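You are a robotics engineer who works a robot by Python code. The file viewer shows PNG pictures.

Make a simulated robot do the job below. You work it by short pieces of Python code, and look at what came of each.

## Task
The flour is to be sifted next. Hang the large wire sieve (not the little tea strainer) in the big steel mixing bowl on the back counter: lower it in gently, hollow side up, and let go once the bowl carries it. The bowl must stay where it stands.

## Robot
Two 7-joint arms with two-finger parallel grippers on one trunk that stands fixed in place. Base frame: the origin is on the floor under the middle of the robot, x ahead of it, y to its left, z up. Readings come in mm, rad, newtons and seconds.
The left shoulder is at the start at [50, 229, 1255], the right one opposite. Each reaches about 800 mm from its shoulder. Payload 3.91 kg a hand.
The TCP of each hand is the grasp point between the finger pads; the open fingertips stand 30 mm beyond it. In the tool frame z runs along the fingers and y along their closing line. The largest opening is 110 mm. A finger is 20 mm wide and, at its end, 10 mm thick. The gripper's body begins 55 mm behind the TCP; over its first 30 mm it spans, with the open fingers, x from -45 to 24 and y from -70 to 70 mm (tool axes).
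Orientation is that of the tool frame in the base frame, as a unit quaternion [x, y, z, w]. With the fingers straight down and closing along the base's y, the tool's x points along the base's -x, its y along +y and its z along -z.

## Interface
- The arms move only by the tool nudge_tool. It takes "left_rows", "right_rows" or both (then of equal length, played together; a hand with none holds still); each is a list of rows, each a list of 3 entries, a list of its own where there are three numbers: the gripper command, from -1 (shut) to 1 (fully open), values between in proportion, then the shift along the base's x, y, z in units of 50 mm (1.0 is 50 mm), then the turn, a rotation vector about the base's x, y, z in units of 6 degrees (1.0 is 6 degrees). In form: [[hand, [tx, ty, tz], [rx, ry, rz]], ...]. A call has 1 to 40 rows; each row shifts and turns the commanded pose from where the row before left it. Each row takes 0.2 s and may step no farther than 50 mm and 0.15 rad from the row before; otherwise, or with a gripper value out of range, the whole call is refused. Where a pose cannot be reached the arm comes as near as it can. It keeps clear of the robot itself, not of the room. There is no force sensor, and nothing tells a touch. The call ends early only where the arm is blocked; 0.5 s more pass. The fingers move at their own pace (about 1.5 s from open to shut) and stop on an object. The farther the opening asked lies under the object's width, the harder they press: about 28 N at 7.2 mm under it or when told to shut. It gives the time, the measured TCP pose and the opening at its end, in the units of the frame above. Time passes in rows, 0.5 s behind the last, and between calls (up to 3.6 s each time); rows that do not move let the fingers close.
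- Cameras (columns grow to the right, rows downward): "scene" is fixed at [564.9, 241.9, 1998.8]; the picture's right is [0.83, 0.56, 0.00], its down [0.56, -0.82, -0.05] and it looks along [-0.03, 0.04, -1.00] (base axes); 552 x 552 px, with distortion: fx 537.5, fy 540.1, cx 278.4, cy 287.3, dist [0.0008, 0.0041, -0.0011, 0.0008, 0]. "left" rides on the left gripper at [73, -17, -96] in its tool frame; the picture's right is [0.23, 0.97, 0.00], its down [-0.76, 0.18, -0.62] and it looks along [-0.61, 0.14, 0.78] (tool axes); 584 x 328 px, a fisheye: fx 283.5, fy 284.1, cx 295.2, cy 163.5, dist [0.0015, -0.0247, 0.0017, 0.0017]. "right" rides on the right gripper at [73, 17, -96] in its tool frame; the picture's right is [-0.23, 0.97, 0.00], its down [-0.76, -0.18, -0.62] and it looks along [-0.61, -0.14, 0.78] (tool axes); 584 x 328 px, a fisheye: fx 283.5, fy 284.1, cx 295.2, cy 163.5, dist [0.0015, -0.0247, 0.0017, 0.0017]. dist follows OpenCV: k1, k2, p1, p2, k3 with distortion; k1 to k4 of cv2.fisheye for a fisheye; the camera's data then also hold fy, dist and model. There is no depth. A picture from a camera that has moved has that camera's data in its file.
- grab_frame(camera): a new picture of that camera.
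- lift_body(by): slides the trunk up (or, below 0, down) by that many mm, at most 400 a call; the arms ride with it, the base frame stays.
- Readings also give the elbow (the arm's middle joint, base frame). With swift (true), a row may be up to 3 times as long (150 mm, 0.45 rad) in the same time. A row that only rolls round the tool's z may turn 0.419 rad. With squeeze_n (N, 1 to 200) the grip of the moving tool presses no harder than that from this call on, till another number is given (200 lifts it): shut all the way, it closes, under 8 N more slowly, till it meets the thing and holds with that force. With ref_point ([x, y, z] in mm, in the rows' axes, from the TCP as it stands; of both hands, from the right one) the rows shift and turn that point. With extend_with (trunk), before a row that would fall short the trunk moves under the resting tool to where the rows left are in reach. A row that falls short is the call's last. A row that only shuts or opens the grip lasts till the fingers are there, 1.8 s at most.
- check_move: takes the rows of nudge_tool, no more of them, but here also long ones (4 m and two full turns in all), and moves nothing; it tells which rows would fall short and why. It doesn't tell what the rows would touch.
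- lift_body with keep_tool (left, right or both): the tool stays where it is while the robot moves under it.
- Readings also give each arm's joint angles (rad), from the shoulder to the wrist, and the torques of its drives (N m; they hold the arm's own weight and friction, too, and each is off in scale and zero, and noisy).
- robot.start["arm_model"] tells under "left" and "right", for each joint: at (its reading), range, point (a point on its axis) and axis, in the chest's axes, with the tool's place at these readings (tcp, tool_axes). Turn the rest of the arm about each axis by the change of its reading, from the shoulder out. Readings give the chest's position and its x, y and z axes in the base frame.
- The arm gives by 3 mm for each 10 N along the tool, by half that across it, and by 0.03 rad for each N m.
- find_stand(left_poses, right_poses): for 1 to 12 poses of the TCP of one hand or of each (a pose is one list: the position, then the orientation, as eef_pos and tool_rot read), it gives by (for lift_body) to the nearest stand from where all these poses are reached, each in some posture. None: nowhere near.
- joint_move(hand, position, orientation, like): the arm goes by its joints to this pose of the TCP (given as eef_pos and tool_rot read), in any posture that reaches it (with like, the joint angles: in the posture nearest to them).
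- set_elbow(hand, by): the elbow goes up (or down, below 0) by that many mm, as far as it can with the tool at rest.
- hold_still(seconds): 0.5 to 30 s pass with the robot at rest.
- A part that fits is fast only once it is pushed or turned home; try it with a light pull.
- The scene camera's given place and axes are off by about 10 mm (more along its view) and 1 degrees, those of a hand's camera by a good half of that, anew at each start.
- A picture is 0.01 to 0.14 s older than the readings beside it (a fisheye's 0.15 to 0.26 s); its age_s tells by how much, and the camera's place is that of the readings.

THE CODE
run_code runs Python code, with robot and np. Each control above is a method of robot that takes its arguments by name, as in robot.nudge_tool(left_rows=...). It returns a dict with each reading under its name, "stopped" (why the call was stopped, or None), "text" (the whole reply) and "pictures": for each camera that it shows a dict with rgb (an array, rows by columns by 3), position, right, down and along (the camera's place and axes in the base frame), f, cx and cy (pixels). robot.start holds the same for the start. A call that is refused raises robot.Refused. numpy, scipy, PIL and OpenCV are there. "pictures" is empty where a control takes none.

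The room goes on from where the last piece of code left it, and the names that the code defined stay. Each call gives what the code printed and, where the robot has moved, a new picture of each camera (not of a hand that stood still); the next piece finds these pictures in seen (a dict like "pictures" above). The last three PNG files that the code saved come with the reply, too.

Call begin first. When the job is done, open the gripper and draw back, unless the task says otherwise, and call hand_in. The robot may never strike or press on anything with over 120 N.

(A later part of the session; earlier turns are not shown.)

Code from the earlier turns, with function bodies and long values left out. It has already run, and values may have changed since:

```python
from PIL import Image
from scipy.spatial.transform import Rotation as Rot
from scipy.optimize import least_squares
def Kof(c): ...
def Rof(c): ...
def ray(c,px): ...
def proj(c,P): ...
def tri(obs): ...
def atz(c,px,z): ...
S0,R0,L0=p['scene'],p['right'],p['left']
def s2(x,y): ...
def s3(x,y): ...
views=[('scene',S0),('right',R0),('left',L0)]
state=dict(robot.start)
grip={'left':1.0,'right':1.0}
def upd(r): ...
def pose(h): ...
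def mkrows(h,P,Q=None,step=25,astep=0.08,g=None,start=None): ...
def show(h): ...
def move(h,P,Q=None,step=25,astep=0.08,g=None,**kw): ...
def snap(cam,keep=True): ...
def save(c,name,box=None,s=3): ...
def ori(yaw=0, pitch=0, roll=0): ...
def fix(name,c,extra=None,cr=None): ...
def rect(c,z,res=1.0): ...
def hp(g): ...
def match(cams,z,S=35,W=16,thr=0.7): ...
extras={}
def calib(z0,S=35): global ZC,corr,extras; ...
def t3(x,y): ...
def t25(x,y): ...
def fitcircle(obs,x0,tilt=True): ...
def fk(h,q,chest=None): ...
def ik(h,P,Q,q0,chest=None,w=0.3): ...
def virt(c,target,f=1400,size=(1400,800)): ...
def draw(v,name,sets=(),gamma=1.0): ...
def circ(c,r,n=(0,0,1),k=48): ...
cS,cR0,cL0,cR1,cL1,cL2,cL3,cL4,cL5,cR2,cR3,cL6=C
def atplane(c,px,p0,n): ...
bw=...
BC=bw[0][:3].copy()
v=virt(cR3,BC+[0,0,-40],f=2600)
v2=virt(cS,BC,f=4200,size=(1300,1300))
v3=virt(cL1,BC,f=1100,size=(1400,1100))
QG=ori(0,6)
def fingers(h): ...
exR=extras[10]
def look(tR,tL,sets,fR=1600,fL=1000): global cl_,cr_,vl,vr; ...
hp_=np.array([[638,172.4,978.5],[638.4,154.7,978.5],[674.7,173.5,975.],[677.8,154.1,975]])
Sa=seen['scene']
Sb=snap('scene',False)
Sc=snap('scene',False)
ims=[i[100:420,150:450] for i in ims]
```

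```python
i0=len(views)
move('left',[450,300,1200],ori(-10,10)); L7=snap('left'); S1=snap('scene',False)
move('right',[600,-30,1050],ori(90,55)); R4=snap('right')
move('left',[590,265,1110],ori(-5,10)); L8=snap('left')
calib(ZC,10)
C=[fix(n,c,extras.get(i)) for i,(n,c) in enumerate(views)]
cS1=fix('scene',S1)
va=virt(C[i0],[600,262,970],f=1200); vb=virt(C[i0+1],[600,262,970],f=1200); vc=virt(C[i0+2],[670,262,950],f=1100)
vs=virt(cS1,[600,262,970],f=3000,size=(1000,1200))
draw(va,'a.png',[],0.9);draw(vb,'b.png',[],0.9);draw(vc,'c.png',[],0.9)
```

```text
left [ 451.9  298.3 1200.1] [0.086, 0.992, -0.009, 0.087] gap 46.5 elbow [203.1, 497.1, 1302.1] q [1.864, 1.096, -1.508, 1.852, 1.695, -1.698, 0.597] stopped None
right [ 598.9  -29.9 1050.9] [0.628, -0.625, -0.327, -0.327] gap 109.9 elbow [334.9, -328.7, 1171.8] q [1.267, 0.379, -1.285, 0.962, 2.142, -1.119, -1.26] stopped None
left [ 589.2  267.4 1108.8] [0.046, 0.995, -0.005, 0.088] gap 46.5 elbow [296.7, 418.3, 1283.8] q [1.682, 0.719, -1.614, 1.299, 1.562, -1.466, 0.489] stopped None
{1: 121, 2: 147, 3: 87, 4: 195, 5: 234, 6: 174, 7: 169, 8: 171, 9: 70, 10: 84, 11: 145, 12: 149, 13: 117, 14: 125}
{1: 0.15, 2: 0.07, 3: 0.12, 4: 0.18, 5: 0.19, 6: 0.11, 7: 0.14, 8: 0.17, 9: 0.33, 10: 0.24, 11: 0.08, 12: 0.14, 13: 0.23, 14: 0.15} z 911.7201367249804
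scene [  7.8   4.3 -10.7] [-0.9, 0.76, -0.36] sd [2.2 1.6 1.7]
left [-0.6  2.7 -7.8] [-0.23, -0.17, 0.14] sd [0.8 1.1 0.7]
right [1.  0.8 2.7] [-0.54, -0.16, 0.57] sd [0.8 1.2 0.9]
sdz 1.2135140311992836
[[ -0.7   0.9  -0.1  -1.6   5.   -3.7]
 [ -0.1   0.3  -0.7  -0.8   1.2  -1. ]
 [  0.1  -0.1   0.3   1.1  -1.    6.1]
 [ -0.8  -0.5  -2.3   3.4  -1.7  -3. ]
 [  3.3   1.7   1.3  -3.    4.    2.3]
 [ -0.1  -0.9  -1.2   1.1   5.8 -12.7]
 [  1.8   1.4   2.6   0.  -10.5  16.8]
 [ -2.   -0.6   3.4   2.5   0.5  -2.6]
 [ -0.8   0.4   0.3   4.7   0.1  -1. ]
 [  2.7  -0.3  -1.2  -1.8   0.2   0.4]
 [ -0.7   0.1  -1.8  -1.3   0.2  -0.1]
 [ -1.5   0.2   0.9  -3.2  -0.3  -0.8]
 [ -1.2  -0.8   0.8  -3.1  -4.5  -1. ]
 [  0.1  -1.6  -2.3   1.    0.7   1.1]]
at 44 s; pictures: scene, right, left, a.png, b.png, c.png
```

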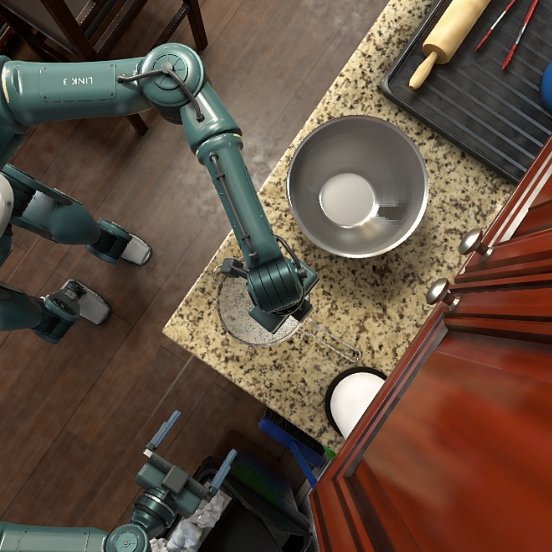

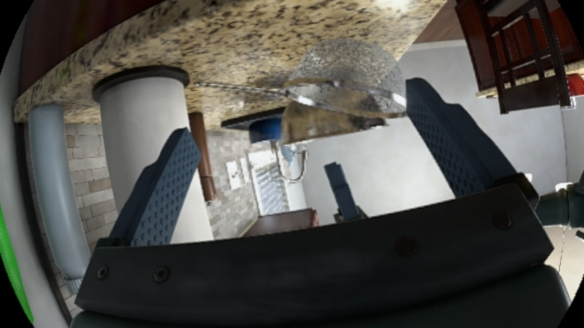

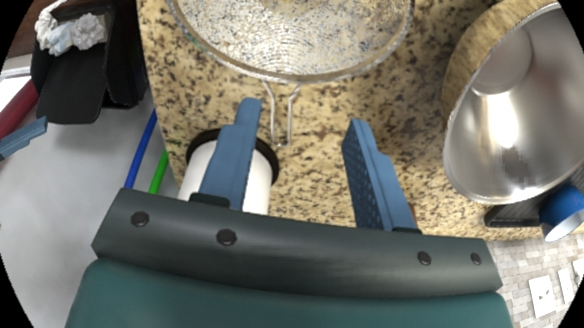

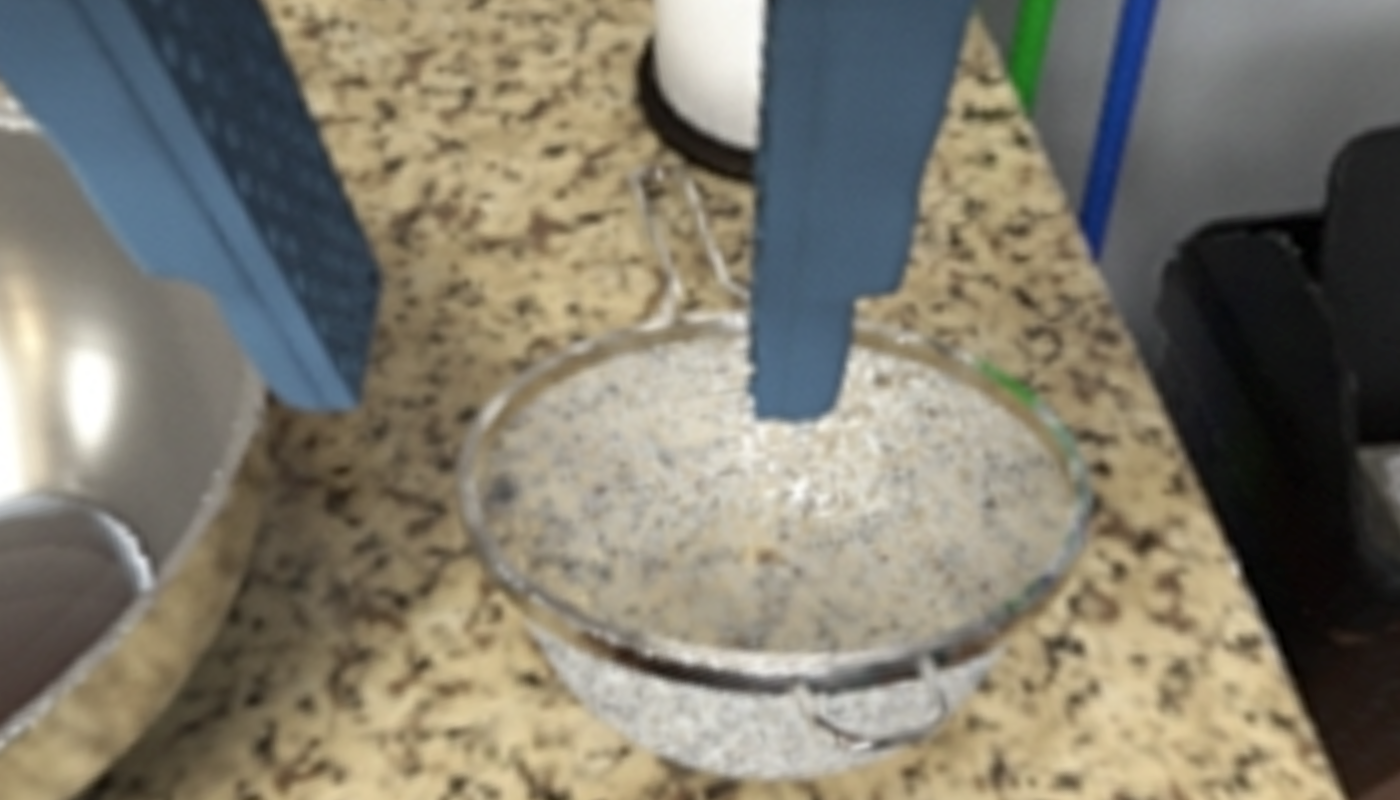

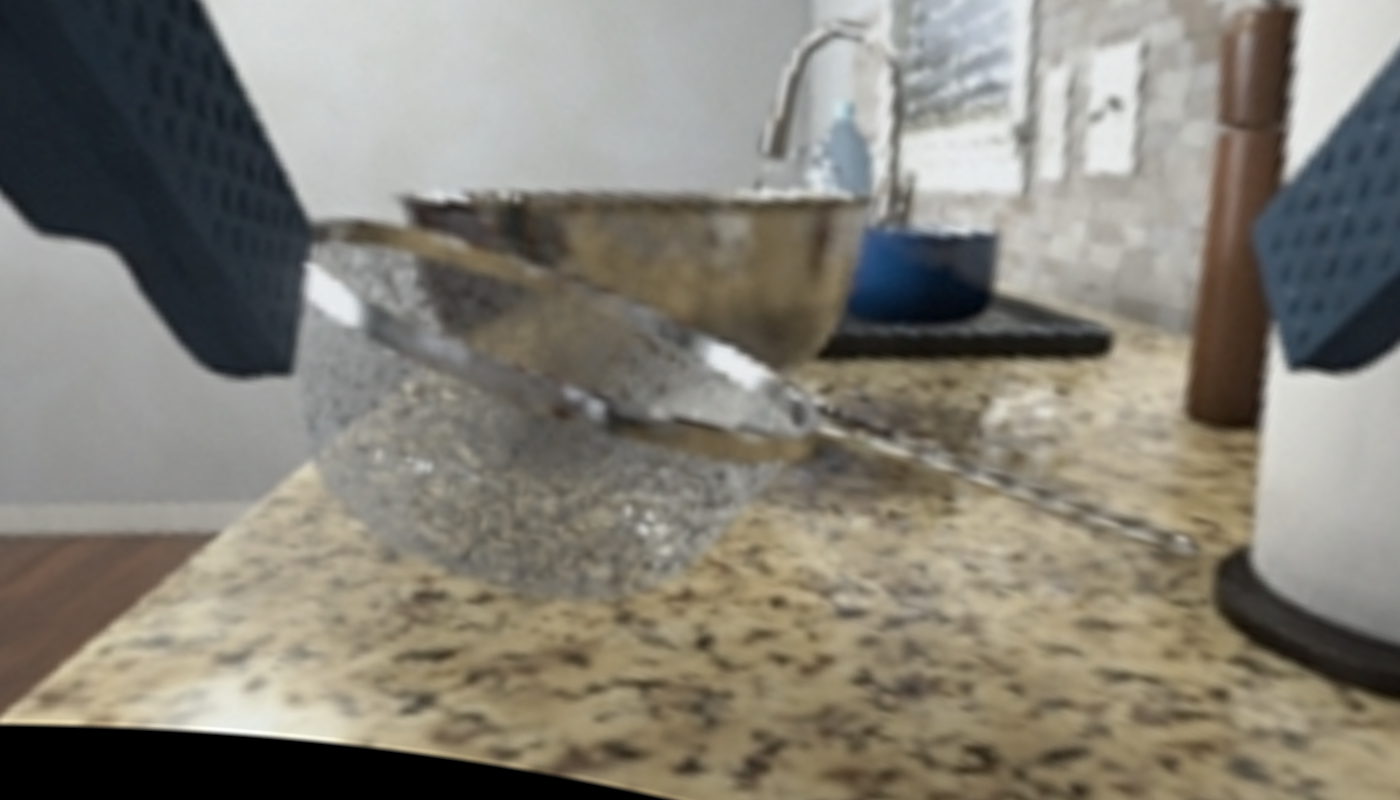

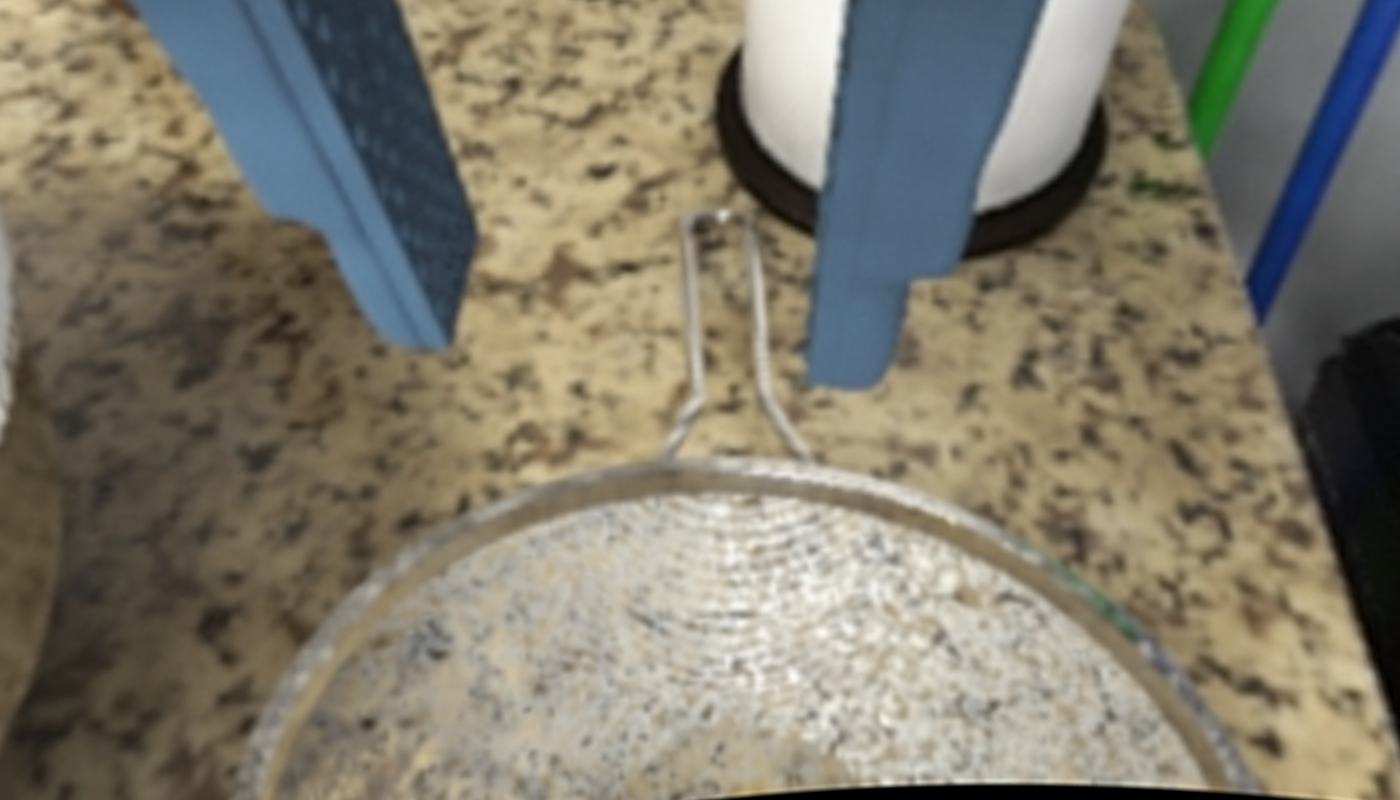

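```python
MP=dict(hook=[-112.5,0,0],kL=[119.5,9,0],kR=[119.5,-9,0],rL=[89,17.8,0],rR=[89,-17.8,0],end=[236.5,0,0])
def model():
    o=[circ([0,0,0],90.3,k=60)]
    for s in(1,-1):
        o.append(np.linspace([89,17.8*s,0],[119.5,9*s,0],4)); o.append(np.linspace([119.5,9*s,0],[225,11.5*s,0],9))
    o.append([[236.5,0,0],[-112.5,0,0]])
    return np.vstack(o)
def fitpose(pobs,robs,x0):
    def f(x):
        R=Rot.from_euler('ZYX',x[3:],degrees=True); out=[]
        for c,k,px in pobs:
            P=x[:3]+R.apply(MP[k]); out.append(np.cross(P-c['position'],ray(c,px)))
        for c,pts in robs:
            cr=x[:3]+R.apply(circ([0,0,0],90.3,k=720))
            for px in pts:
                out.append([np.min(np.linalg.norm(np.cross(cr-c['position'],ray(c,px)),axis=1))])
        return np.concatenate(out)
    r=least_squares(f,x0,loss='soft_l1',diff_step=1e-4); print('fit',r.x,'max',np.abs(r.fun).max().round(1),'rms',r.fun.std().round(2))
    return r.x[:3],Rot.from_euler('ZYX',r.x[3:],degrees=True)
SP,SR=fitpose([(va,'hook',(880,745)),(va,'kL',(675,285)),(va,'kR',(724,277)),(va,'end',(660,170)),(va,'rL',(660,322)),
 (vc,'kL',(699,397)),(vc,'kR',(765,392)),(vc,'end',(718,213)),(vc,'rL',(668,458)),(vc,'rR',(808,458)),(vb,'end',(1195,547))],
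 [(va,[(458,480),(1094,490),(560,358),(950,345)]),(vc,[(740,458),(500,503),(330,625),(1000,522),(1180,665),(240,780)]),(vb,[(350,222),(550,268),(700,338),(640,422),(500,372),(750,435)])],[535,262,990,0,20,5.])
M=SP+SR.apply(model())
draw(vs,'a.png',[(M,(255,0,0))]);draw(vb,'b.png',[(M,(255,0,0))]);draw(vc,'c.png',[(M,(255,0,0))])
print(SP+SR.apply([128,0,0]),SP+SR.apply(MP['end']))
```

```text
fit [555.7 247.3 998.8   2.9  20.6   3.4] max 2.6 rms 0.85
[675.4 253.4 953.8] [776.8 258.5 915.7]
at 44 s; pictures: a.png, b.png, c.png
```

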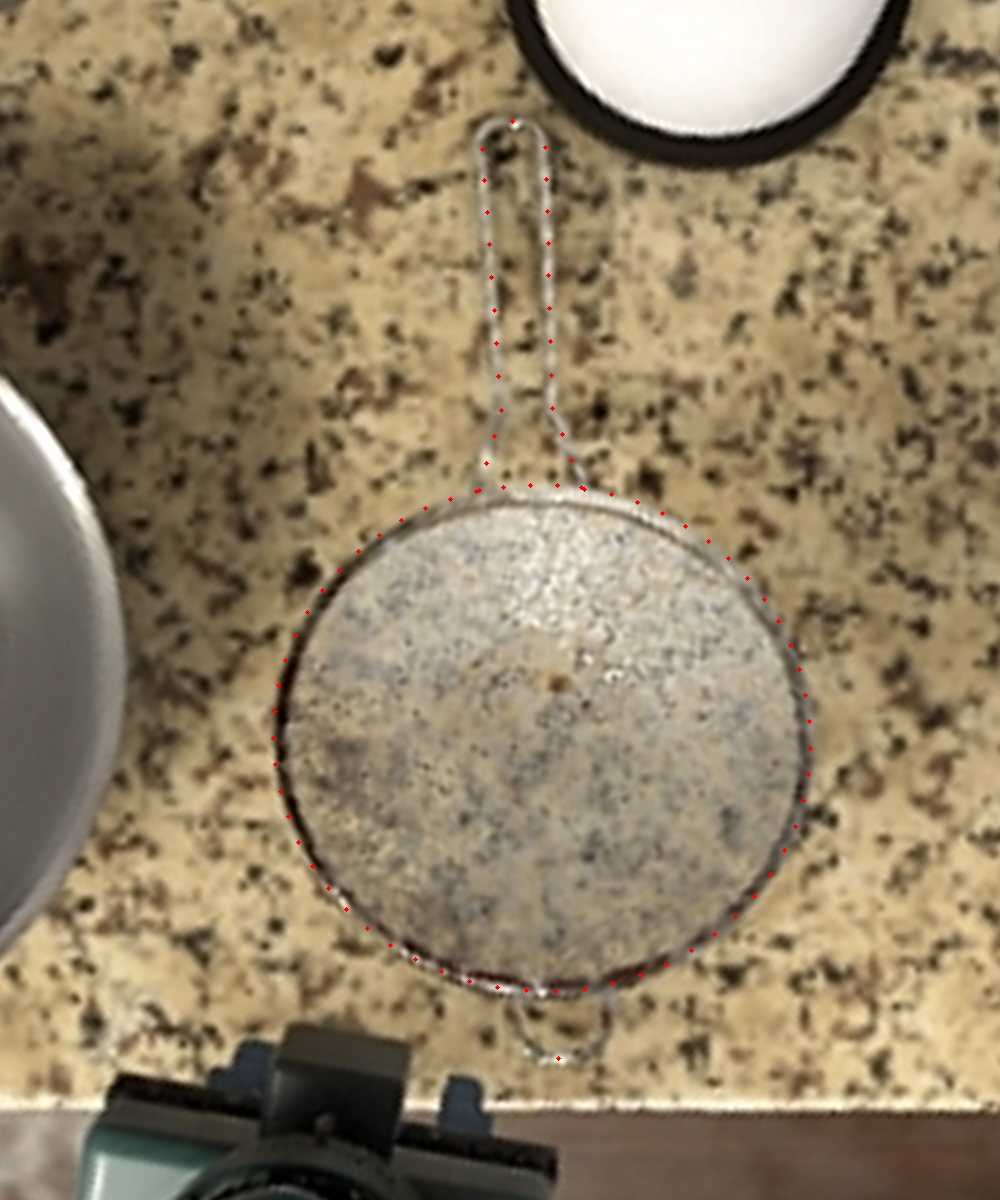

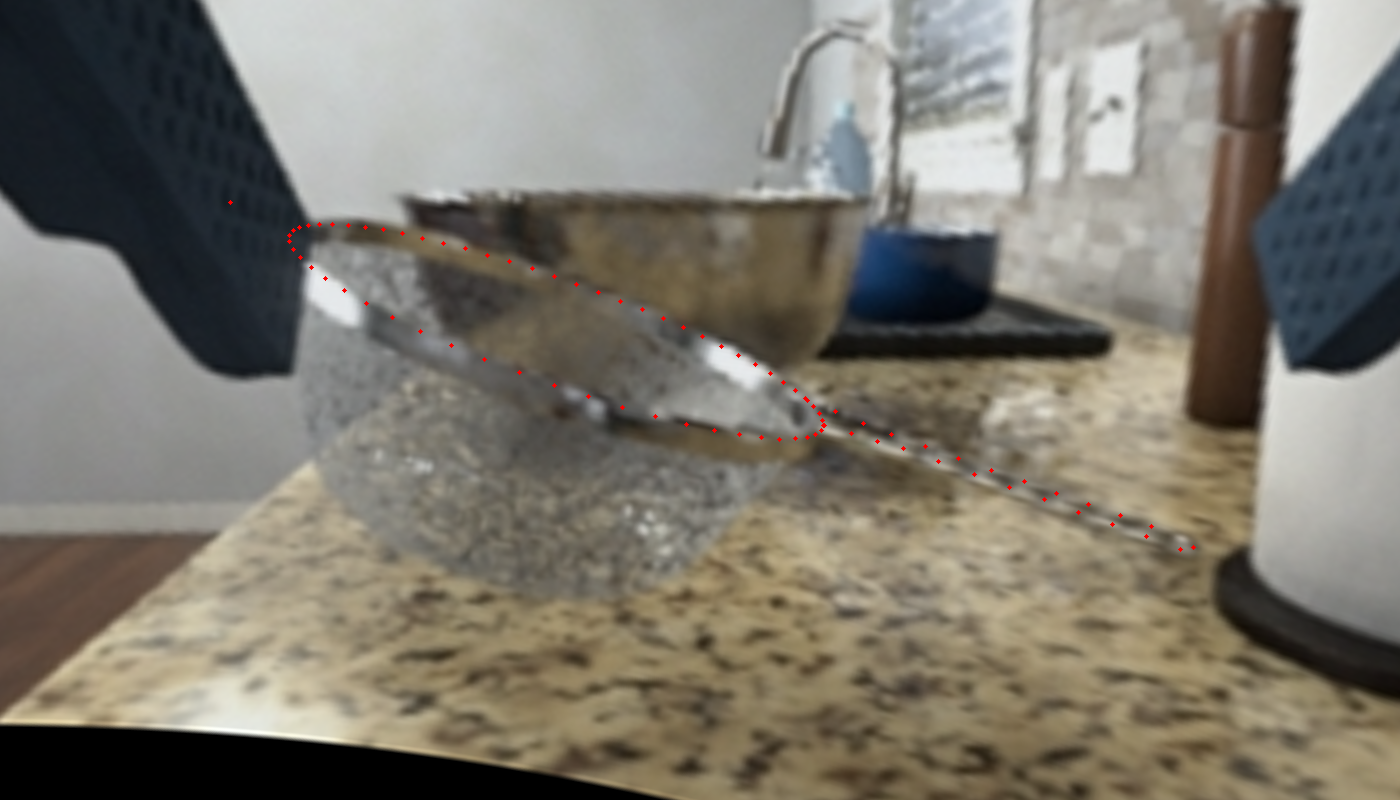

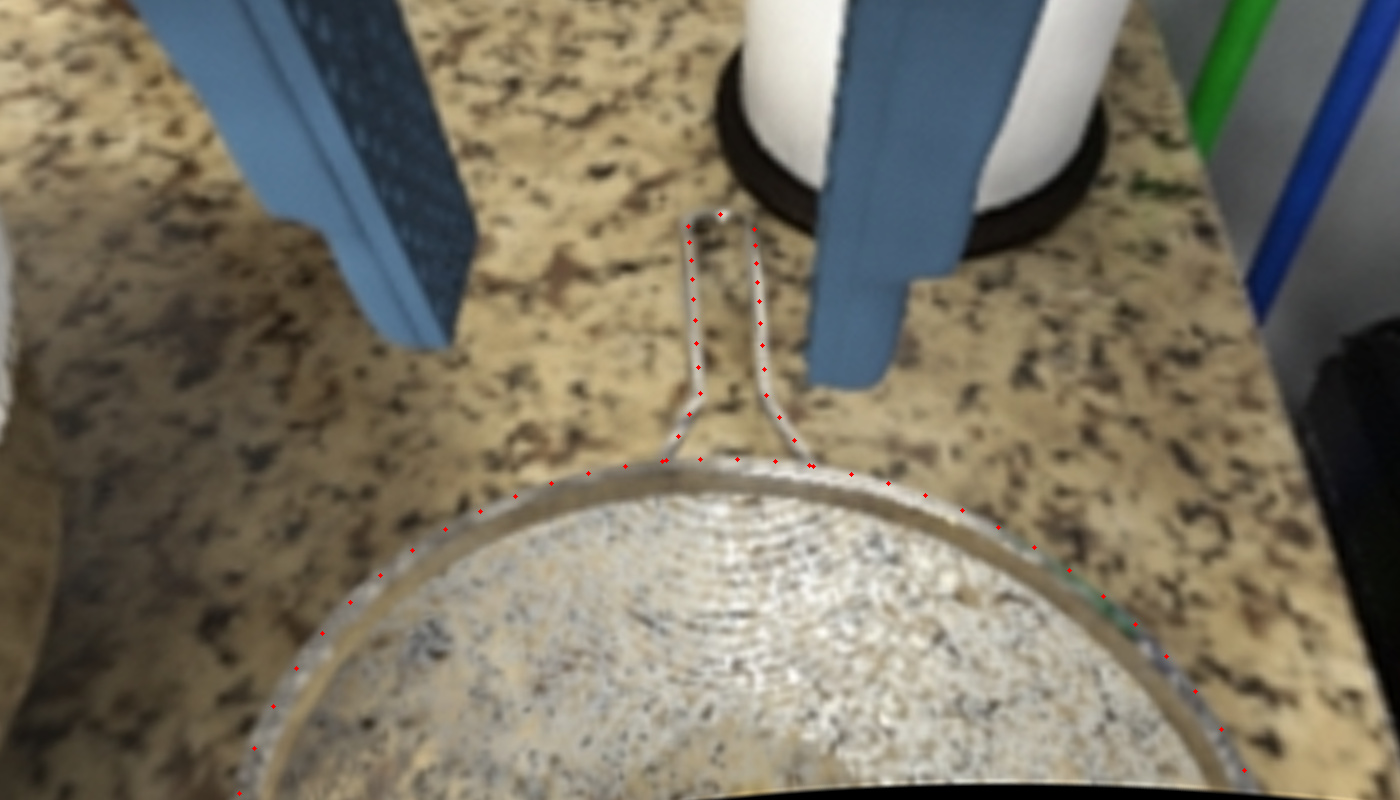

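```python
exR=extras[i0+1]
QG=SR*ori(0,29.6)
W=SP+SR.apply([128.5,0,-1.0]); TG=W-QG.apply([0,0,18])
print(TG,QG.apply([0,0,1])*100)
pre=TG-QG.apply([0,0,35])
rows=mkrows('left',pre,QG,step=15)
print(robot.check_move(left_rows=rows+mkrows('left',TG,QG,start=(pre,QG)))['text'])
print(ik('left',TG,QG,np.array(state['left_joint angles'])))
move('left',pre,QG,step=15)
upd(robot.hold_still(seconds=1))
look(W,W,[(fingers('left'),(0,255,0)),(M,(255,0,0))],fR=1800)
```

```text
[672.7 252.4 970.5] [ 15.5   6.  -98.6]
every row is in reach
(array([ 1.4,  0.3, -1.7,  0.5,  1.5, -1.3,  0.3]), np.float64(0.002186118758132974), array([ 351.1,  289.6, 1209.6]))
left [ 666.3  248.2 1006.6] [-0.013, 0.997, 0.031, 0.075] gap 46.5 elbow [350.6, 312.3, 1229.7] q [1.489, 0.333, -1.63, 0.651, 1.482, -1.335, 0.365] stopped None
at 47 s; pictures: scene, left, a.png, b.png
```

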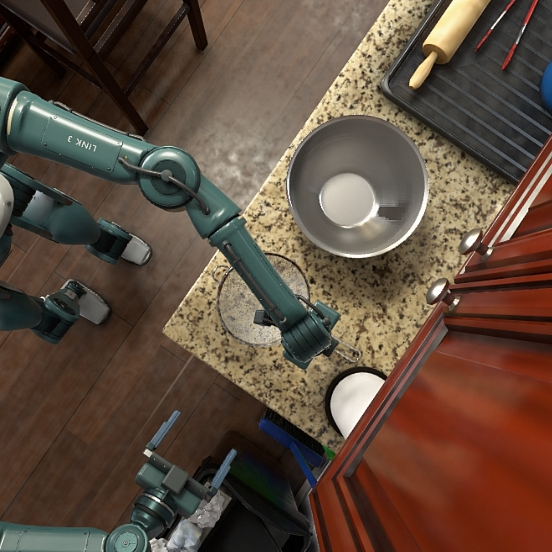

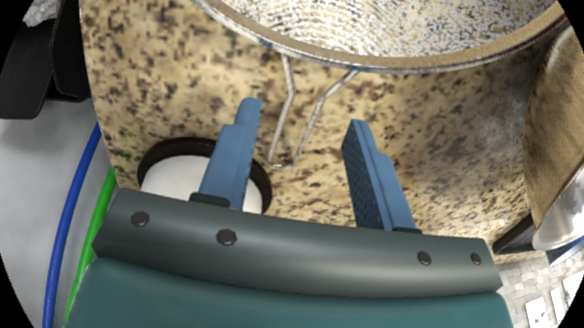

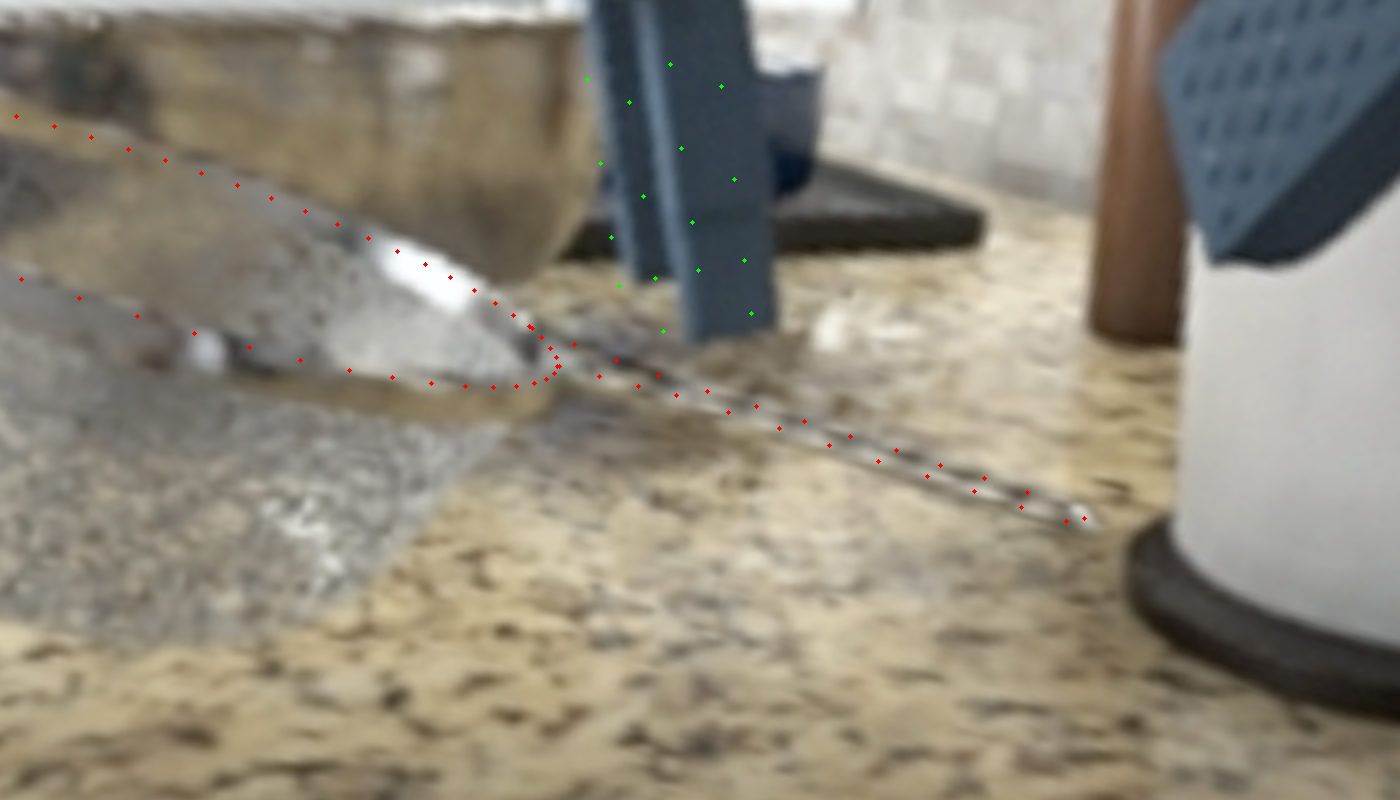

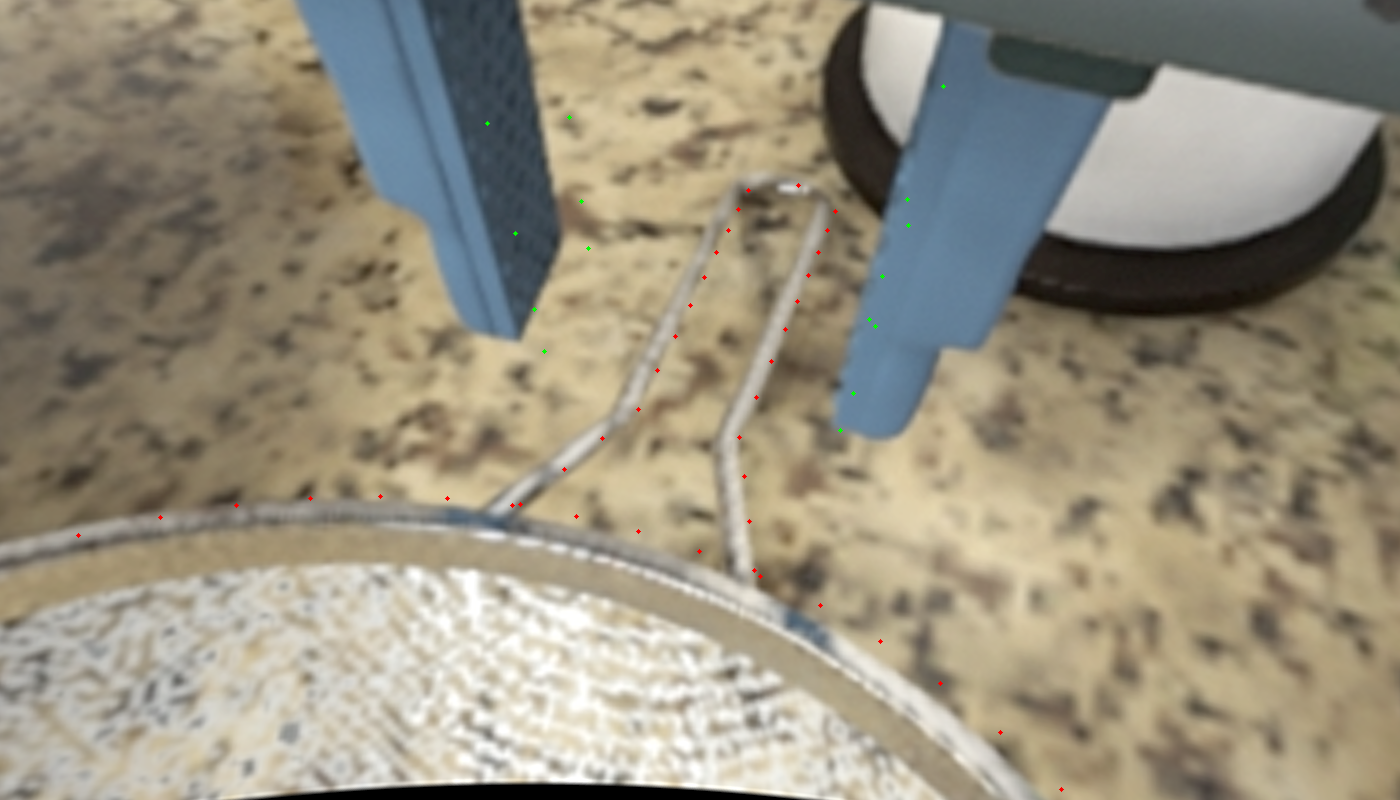

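```python
off=np.array([3.5,-1.0,-2.0])
move('left',TG-off,QG,step=8)
look(W,W,[(fingers('left')+off,(0,255,0)),(M,(255,0,0))],fR=2400)
```

```text
left [670.3 254.5 972.3] [-0.013, 0.996, 0.028, 0.078] gap 46.5 elbow [347.9, 299.9, 1210.2] q [1.426, 0.291, -1.614, 0.545, 1.473, -1.274, 0.305] stopped None
at 49 s; pictures: scene, left, a.png, b.png
```

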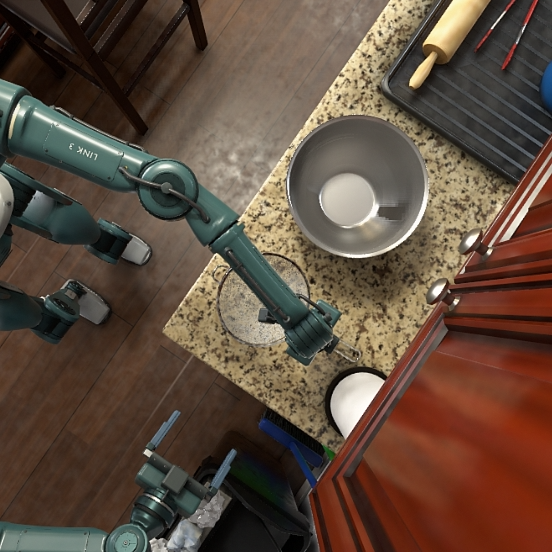

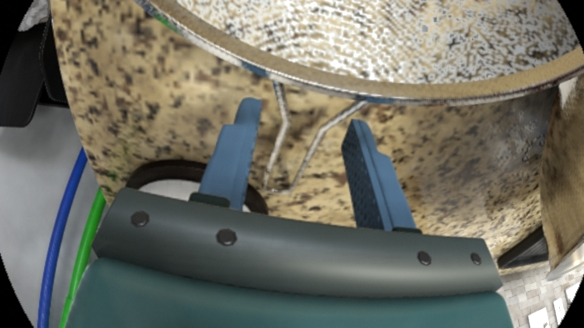

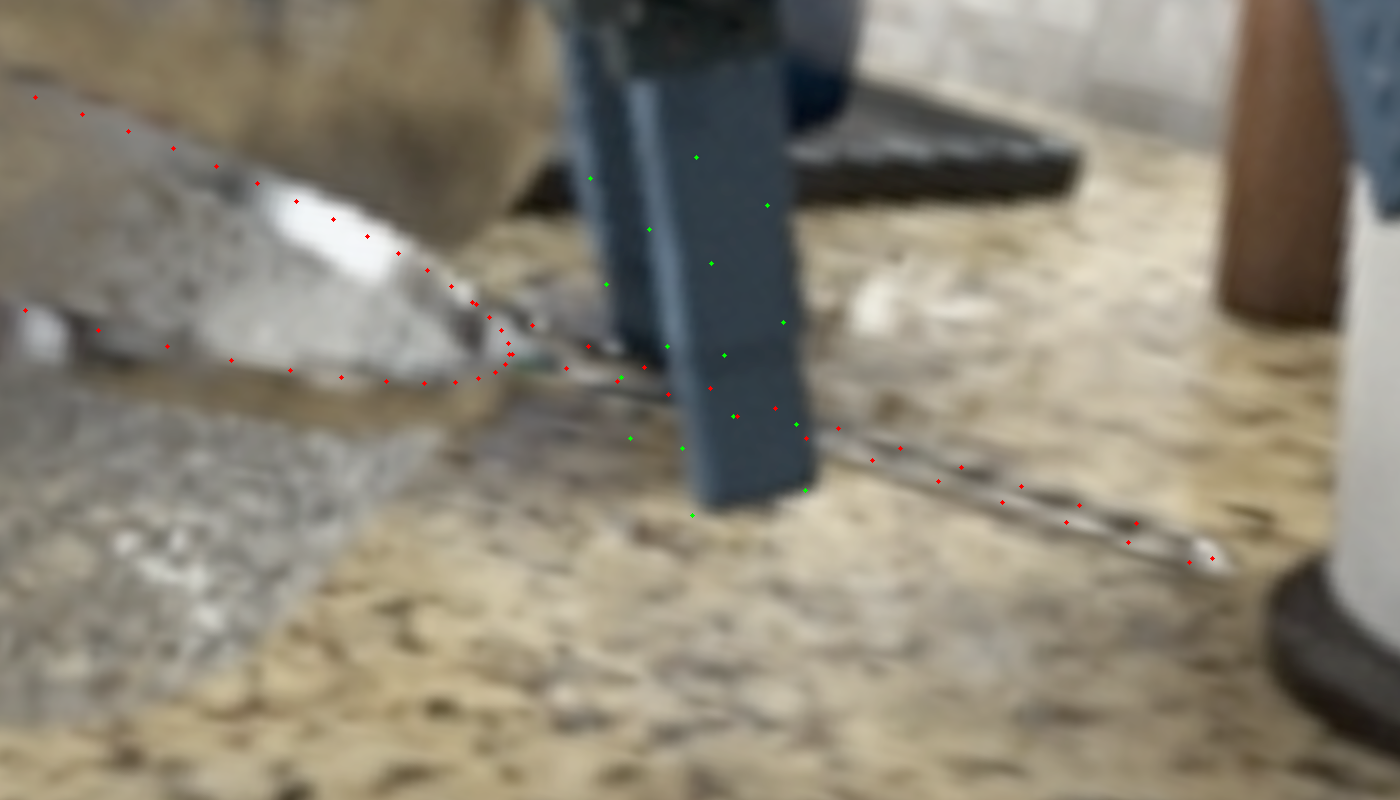

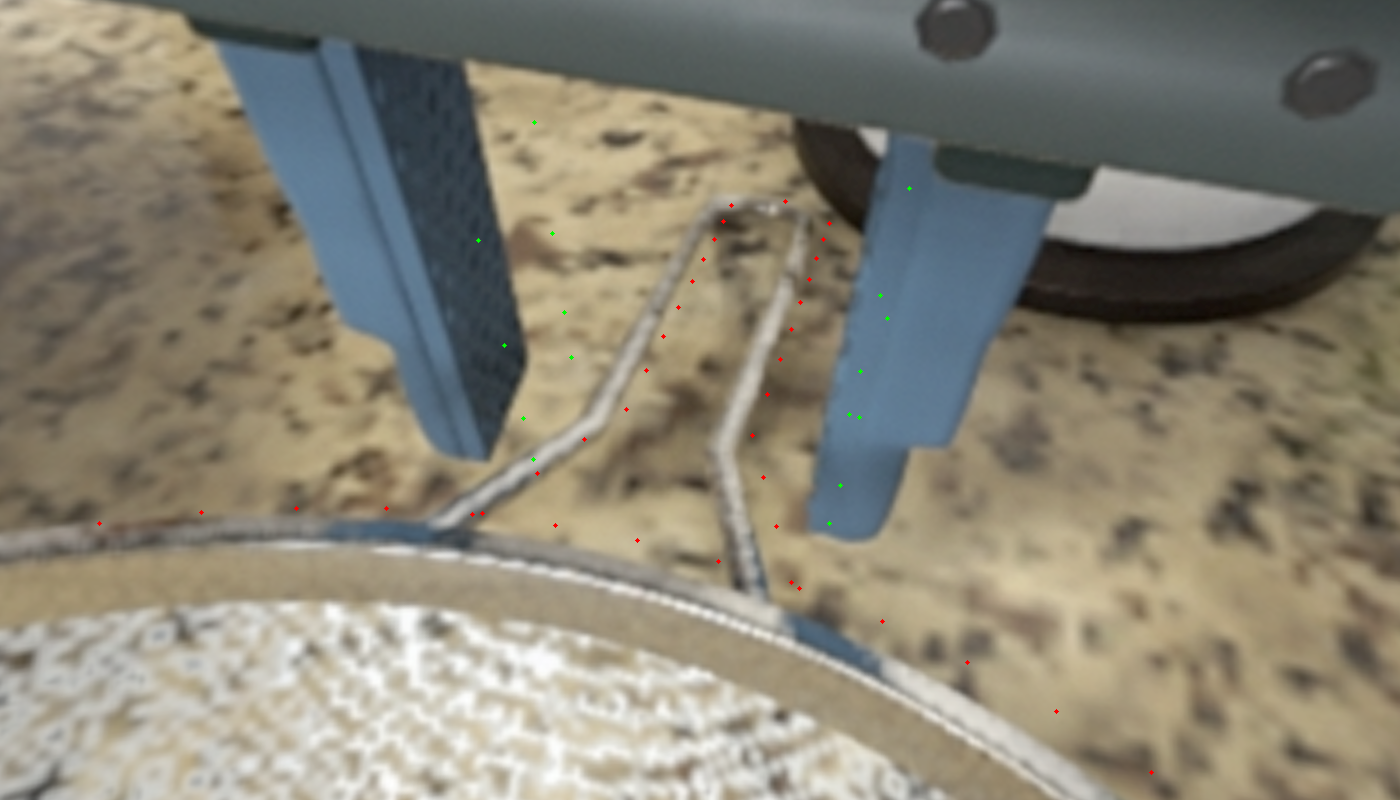

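```python
Z=[0,0,0]
upd(robot.nudge_tool(left_rows=[[g,Z,Z] for g in (-0.3,-0.45,-0.55,-0.62,-0.7,-1,-1,-1)])); grip['left']=-1.0; show('left')
Pg,Qg=pose('left')
# sieve pose in the (read) tool frame
relP=Qg.inv().apply(SP-Pg); relR=Qg.inv()*SR
def sieve_now():
    P,Q=pose('left'); return P+Q.apply(relP),Q*relR
def Mnow():
    a,b=sieve_now(); return a+b.apply(model())
Lg=snap('left',False)
move('left',Pg+[-3,0,25],Qg,step=5)
look([620,255,1000],pose('left')[0]+Qg.apply([0,0,18]),[(Mnow(),(255,0,0))],fR=1200)
```

```text
left [670.3 254.3 972.4] [-0.015, 0.997, 0.027, 0.077] gap 24.9 elbow [347.9, 299.9, 1210.2] q [1.426, 0.291, -1.614, 0.545, 1.473, -1.274, 0.307] stopped None
left [667.2 254.5 998.1] [-0.014, 0.996, 0.026, 0.08] gap 24.9 elbow [347.3, 310.6, 1228.3] q [1.463, 0.339, -1.625, 0.637, 1.478, -1.3, 0.351] stopped None
at 53 s; pictures: scene, left, a.png, b.png
```

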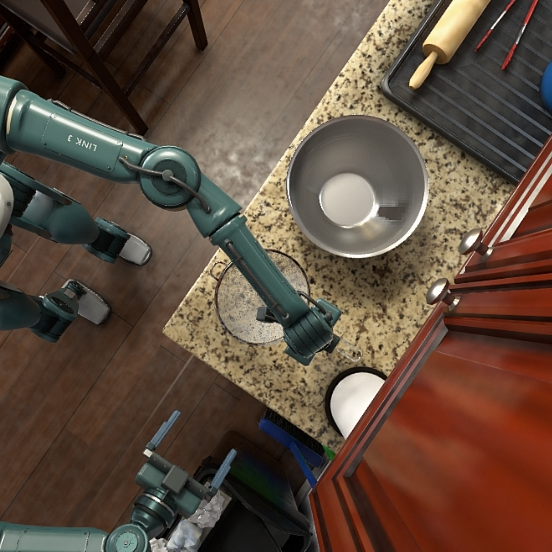

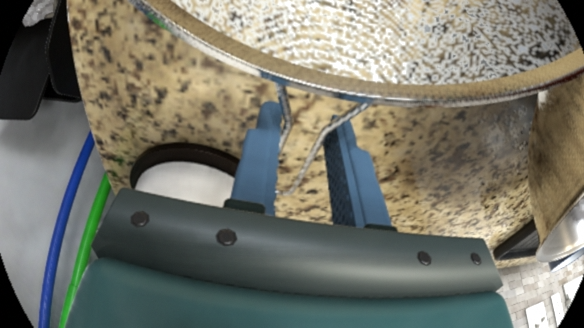

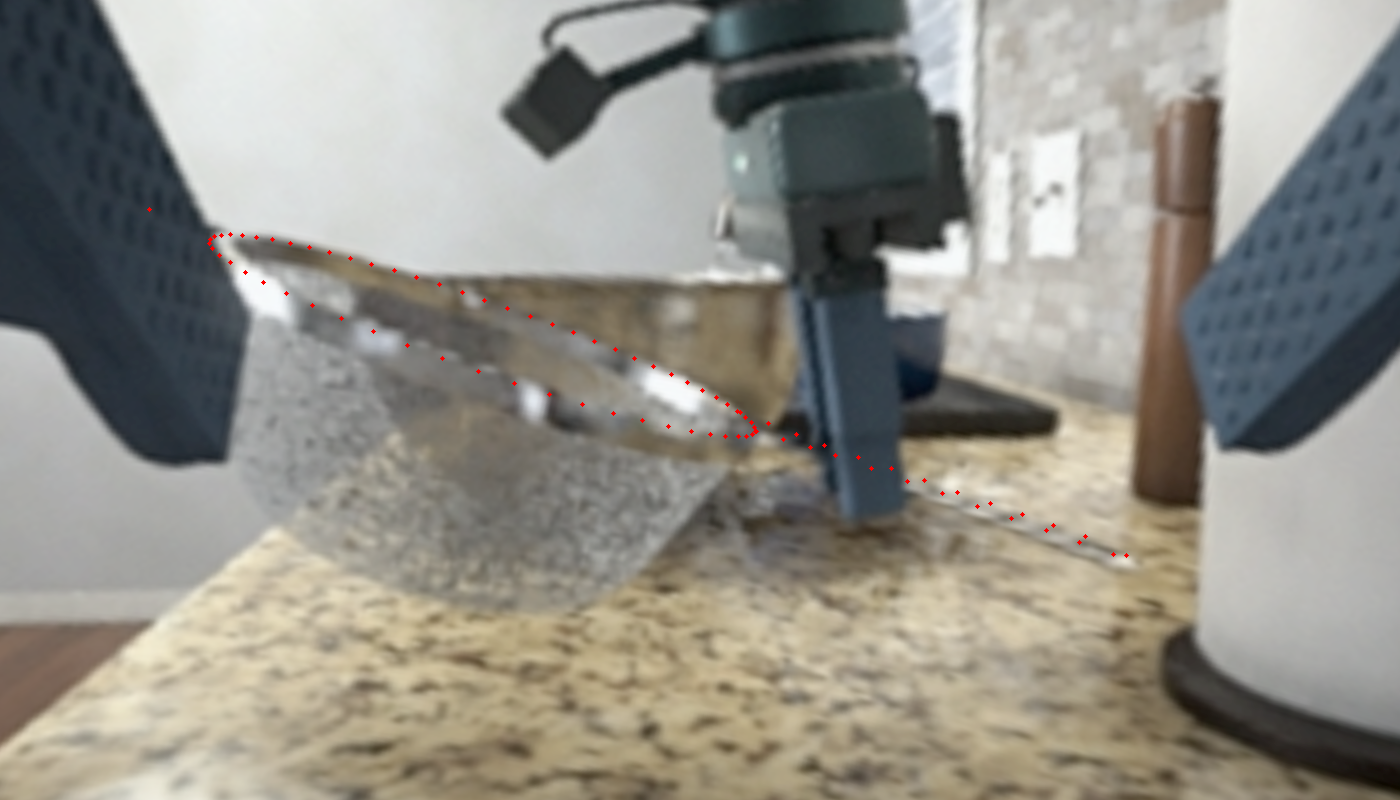

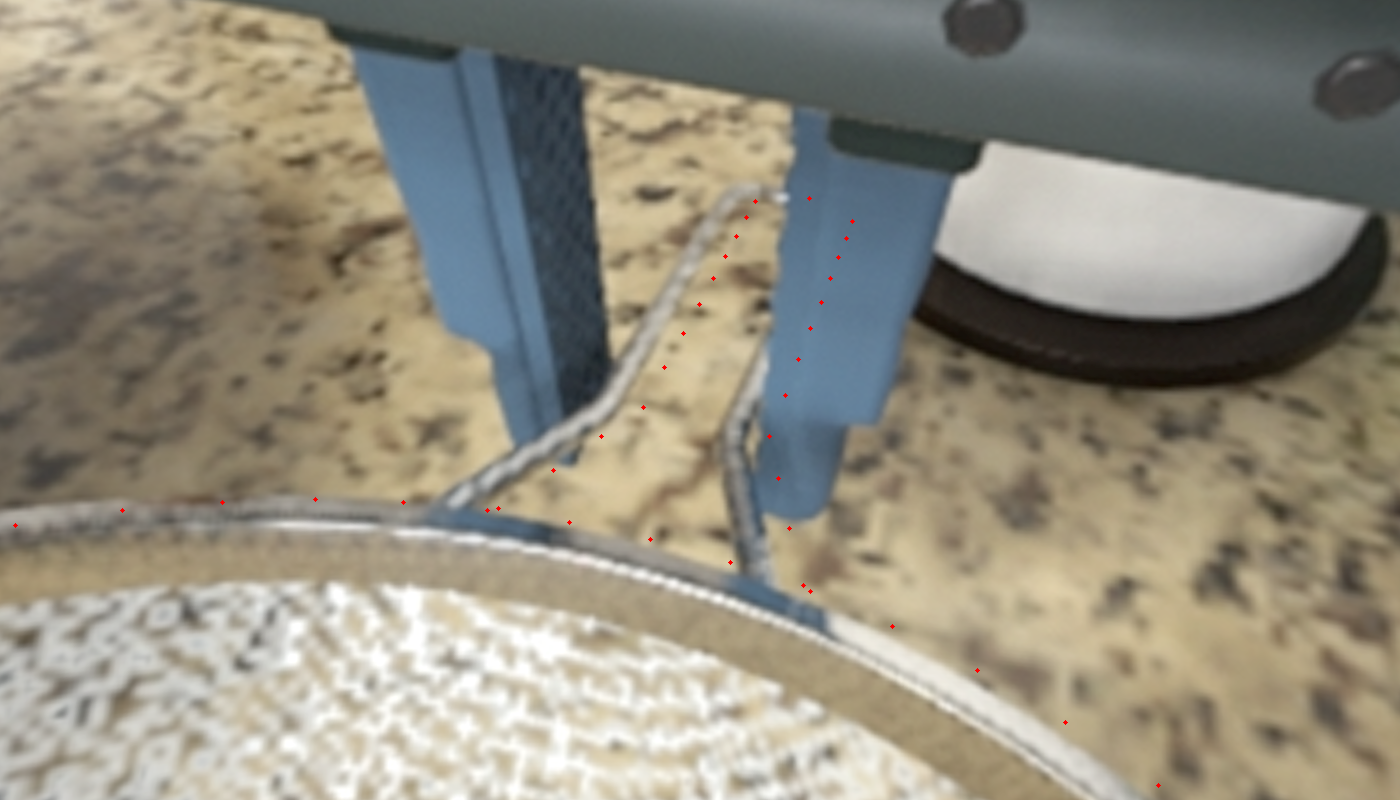

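```python
def tool_for(c,yaw,pitch=0,roll=0):
    R=Rot.from_euler('ZYX',[yaw,pitch,roll],degrees=True); Q=R*relR.inv(); return np.array(c,float)-Q.apply(relP),Q
YAW=-50
u=np.array([np.cos(np.radians(YAW)),np.sin(np.radians(YAW)),0])
CT=np.array([577,514.5,1040.])-27*u
w1=(np.array([635,256,1090.]),Qg); w2=tool_for([520,300,1155],-10); w3=tool_for(CT+[-6,-6,112],YAW); w4=tool_for(CT,YAW)
rows=mkrows('left',*w1,step=50,astep=.14)+mkrows('left',*w2,step=50,astep=.14,start=w1)+mkrows('left',*w3,step=50,astep=.14,start=w2)+mkrows('left',*w4,step=50,start=w3)
print(len(rows),robot.check_move(left_rows=rows)['text'])
for w in (w1,w2,w3,w4): 
    q_,e,el=ik('left',*w,np.array(state['left_joint angles'])); print(w[0],np.round(q_,2).tolist(),round(e,1),el)
move('left',*w1,step=10)
move('left',*w2,step=10,astep=0.04)
look(sieve_now()[0]+[40,0,-20],pose('left')[0]+pose('left')[1].apply([0,0,18]),[(Mnow(),(255,0,0))],fR=1000)
```

```text
14 every row is in reach
[ 635.  256. 1090.] [1.62, 0.52, -1.61, 0.99, 1.49, -1.47, 0.51] 0.0 [ 330.2  365.1 1272.9]
[ 635.3  281.8 1170.5] [1.67, 0.8, -1.49, 1.34, 1.42, -1.26, 0.39] 0.0 [ 281.   436.6 1285.2]
[ 630.3  441.1 1167.5] [1.62, 0.77, -1.29, 0.57, 1.78, -1.52, -1.05] 0.0 [ 286.9  430.7 1278. ]
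[ 636.3  447.1 1055.5] [1.41, 0.73, -1.26, 0.49, 1.81, -1.36, -1.18] 0.0 [ 292.   422.8 1228. ]
left [ 635.8  255.4 1090.7] [-0.014, 0.997, 0.028, 0.075] gap 24.9 elbow [329.7, 363.4, 1268.7] q [1.606, 0.508, -1.576, 0.979, 1.468, -1.491, 0.501] stopped None
left [ 635.2  281.7 1170.1] [0.083, 0.964, -0.023, 0.253] gap 24.9 elbow [279.4, 436.7, 1287.4] q [1.703, 0.792, -1.529, 1.333, 1.44, -1.246, 0.394] stopped None
at 58 s; pictures: scene, left, a.png, b.png
```

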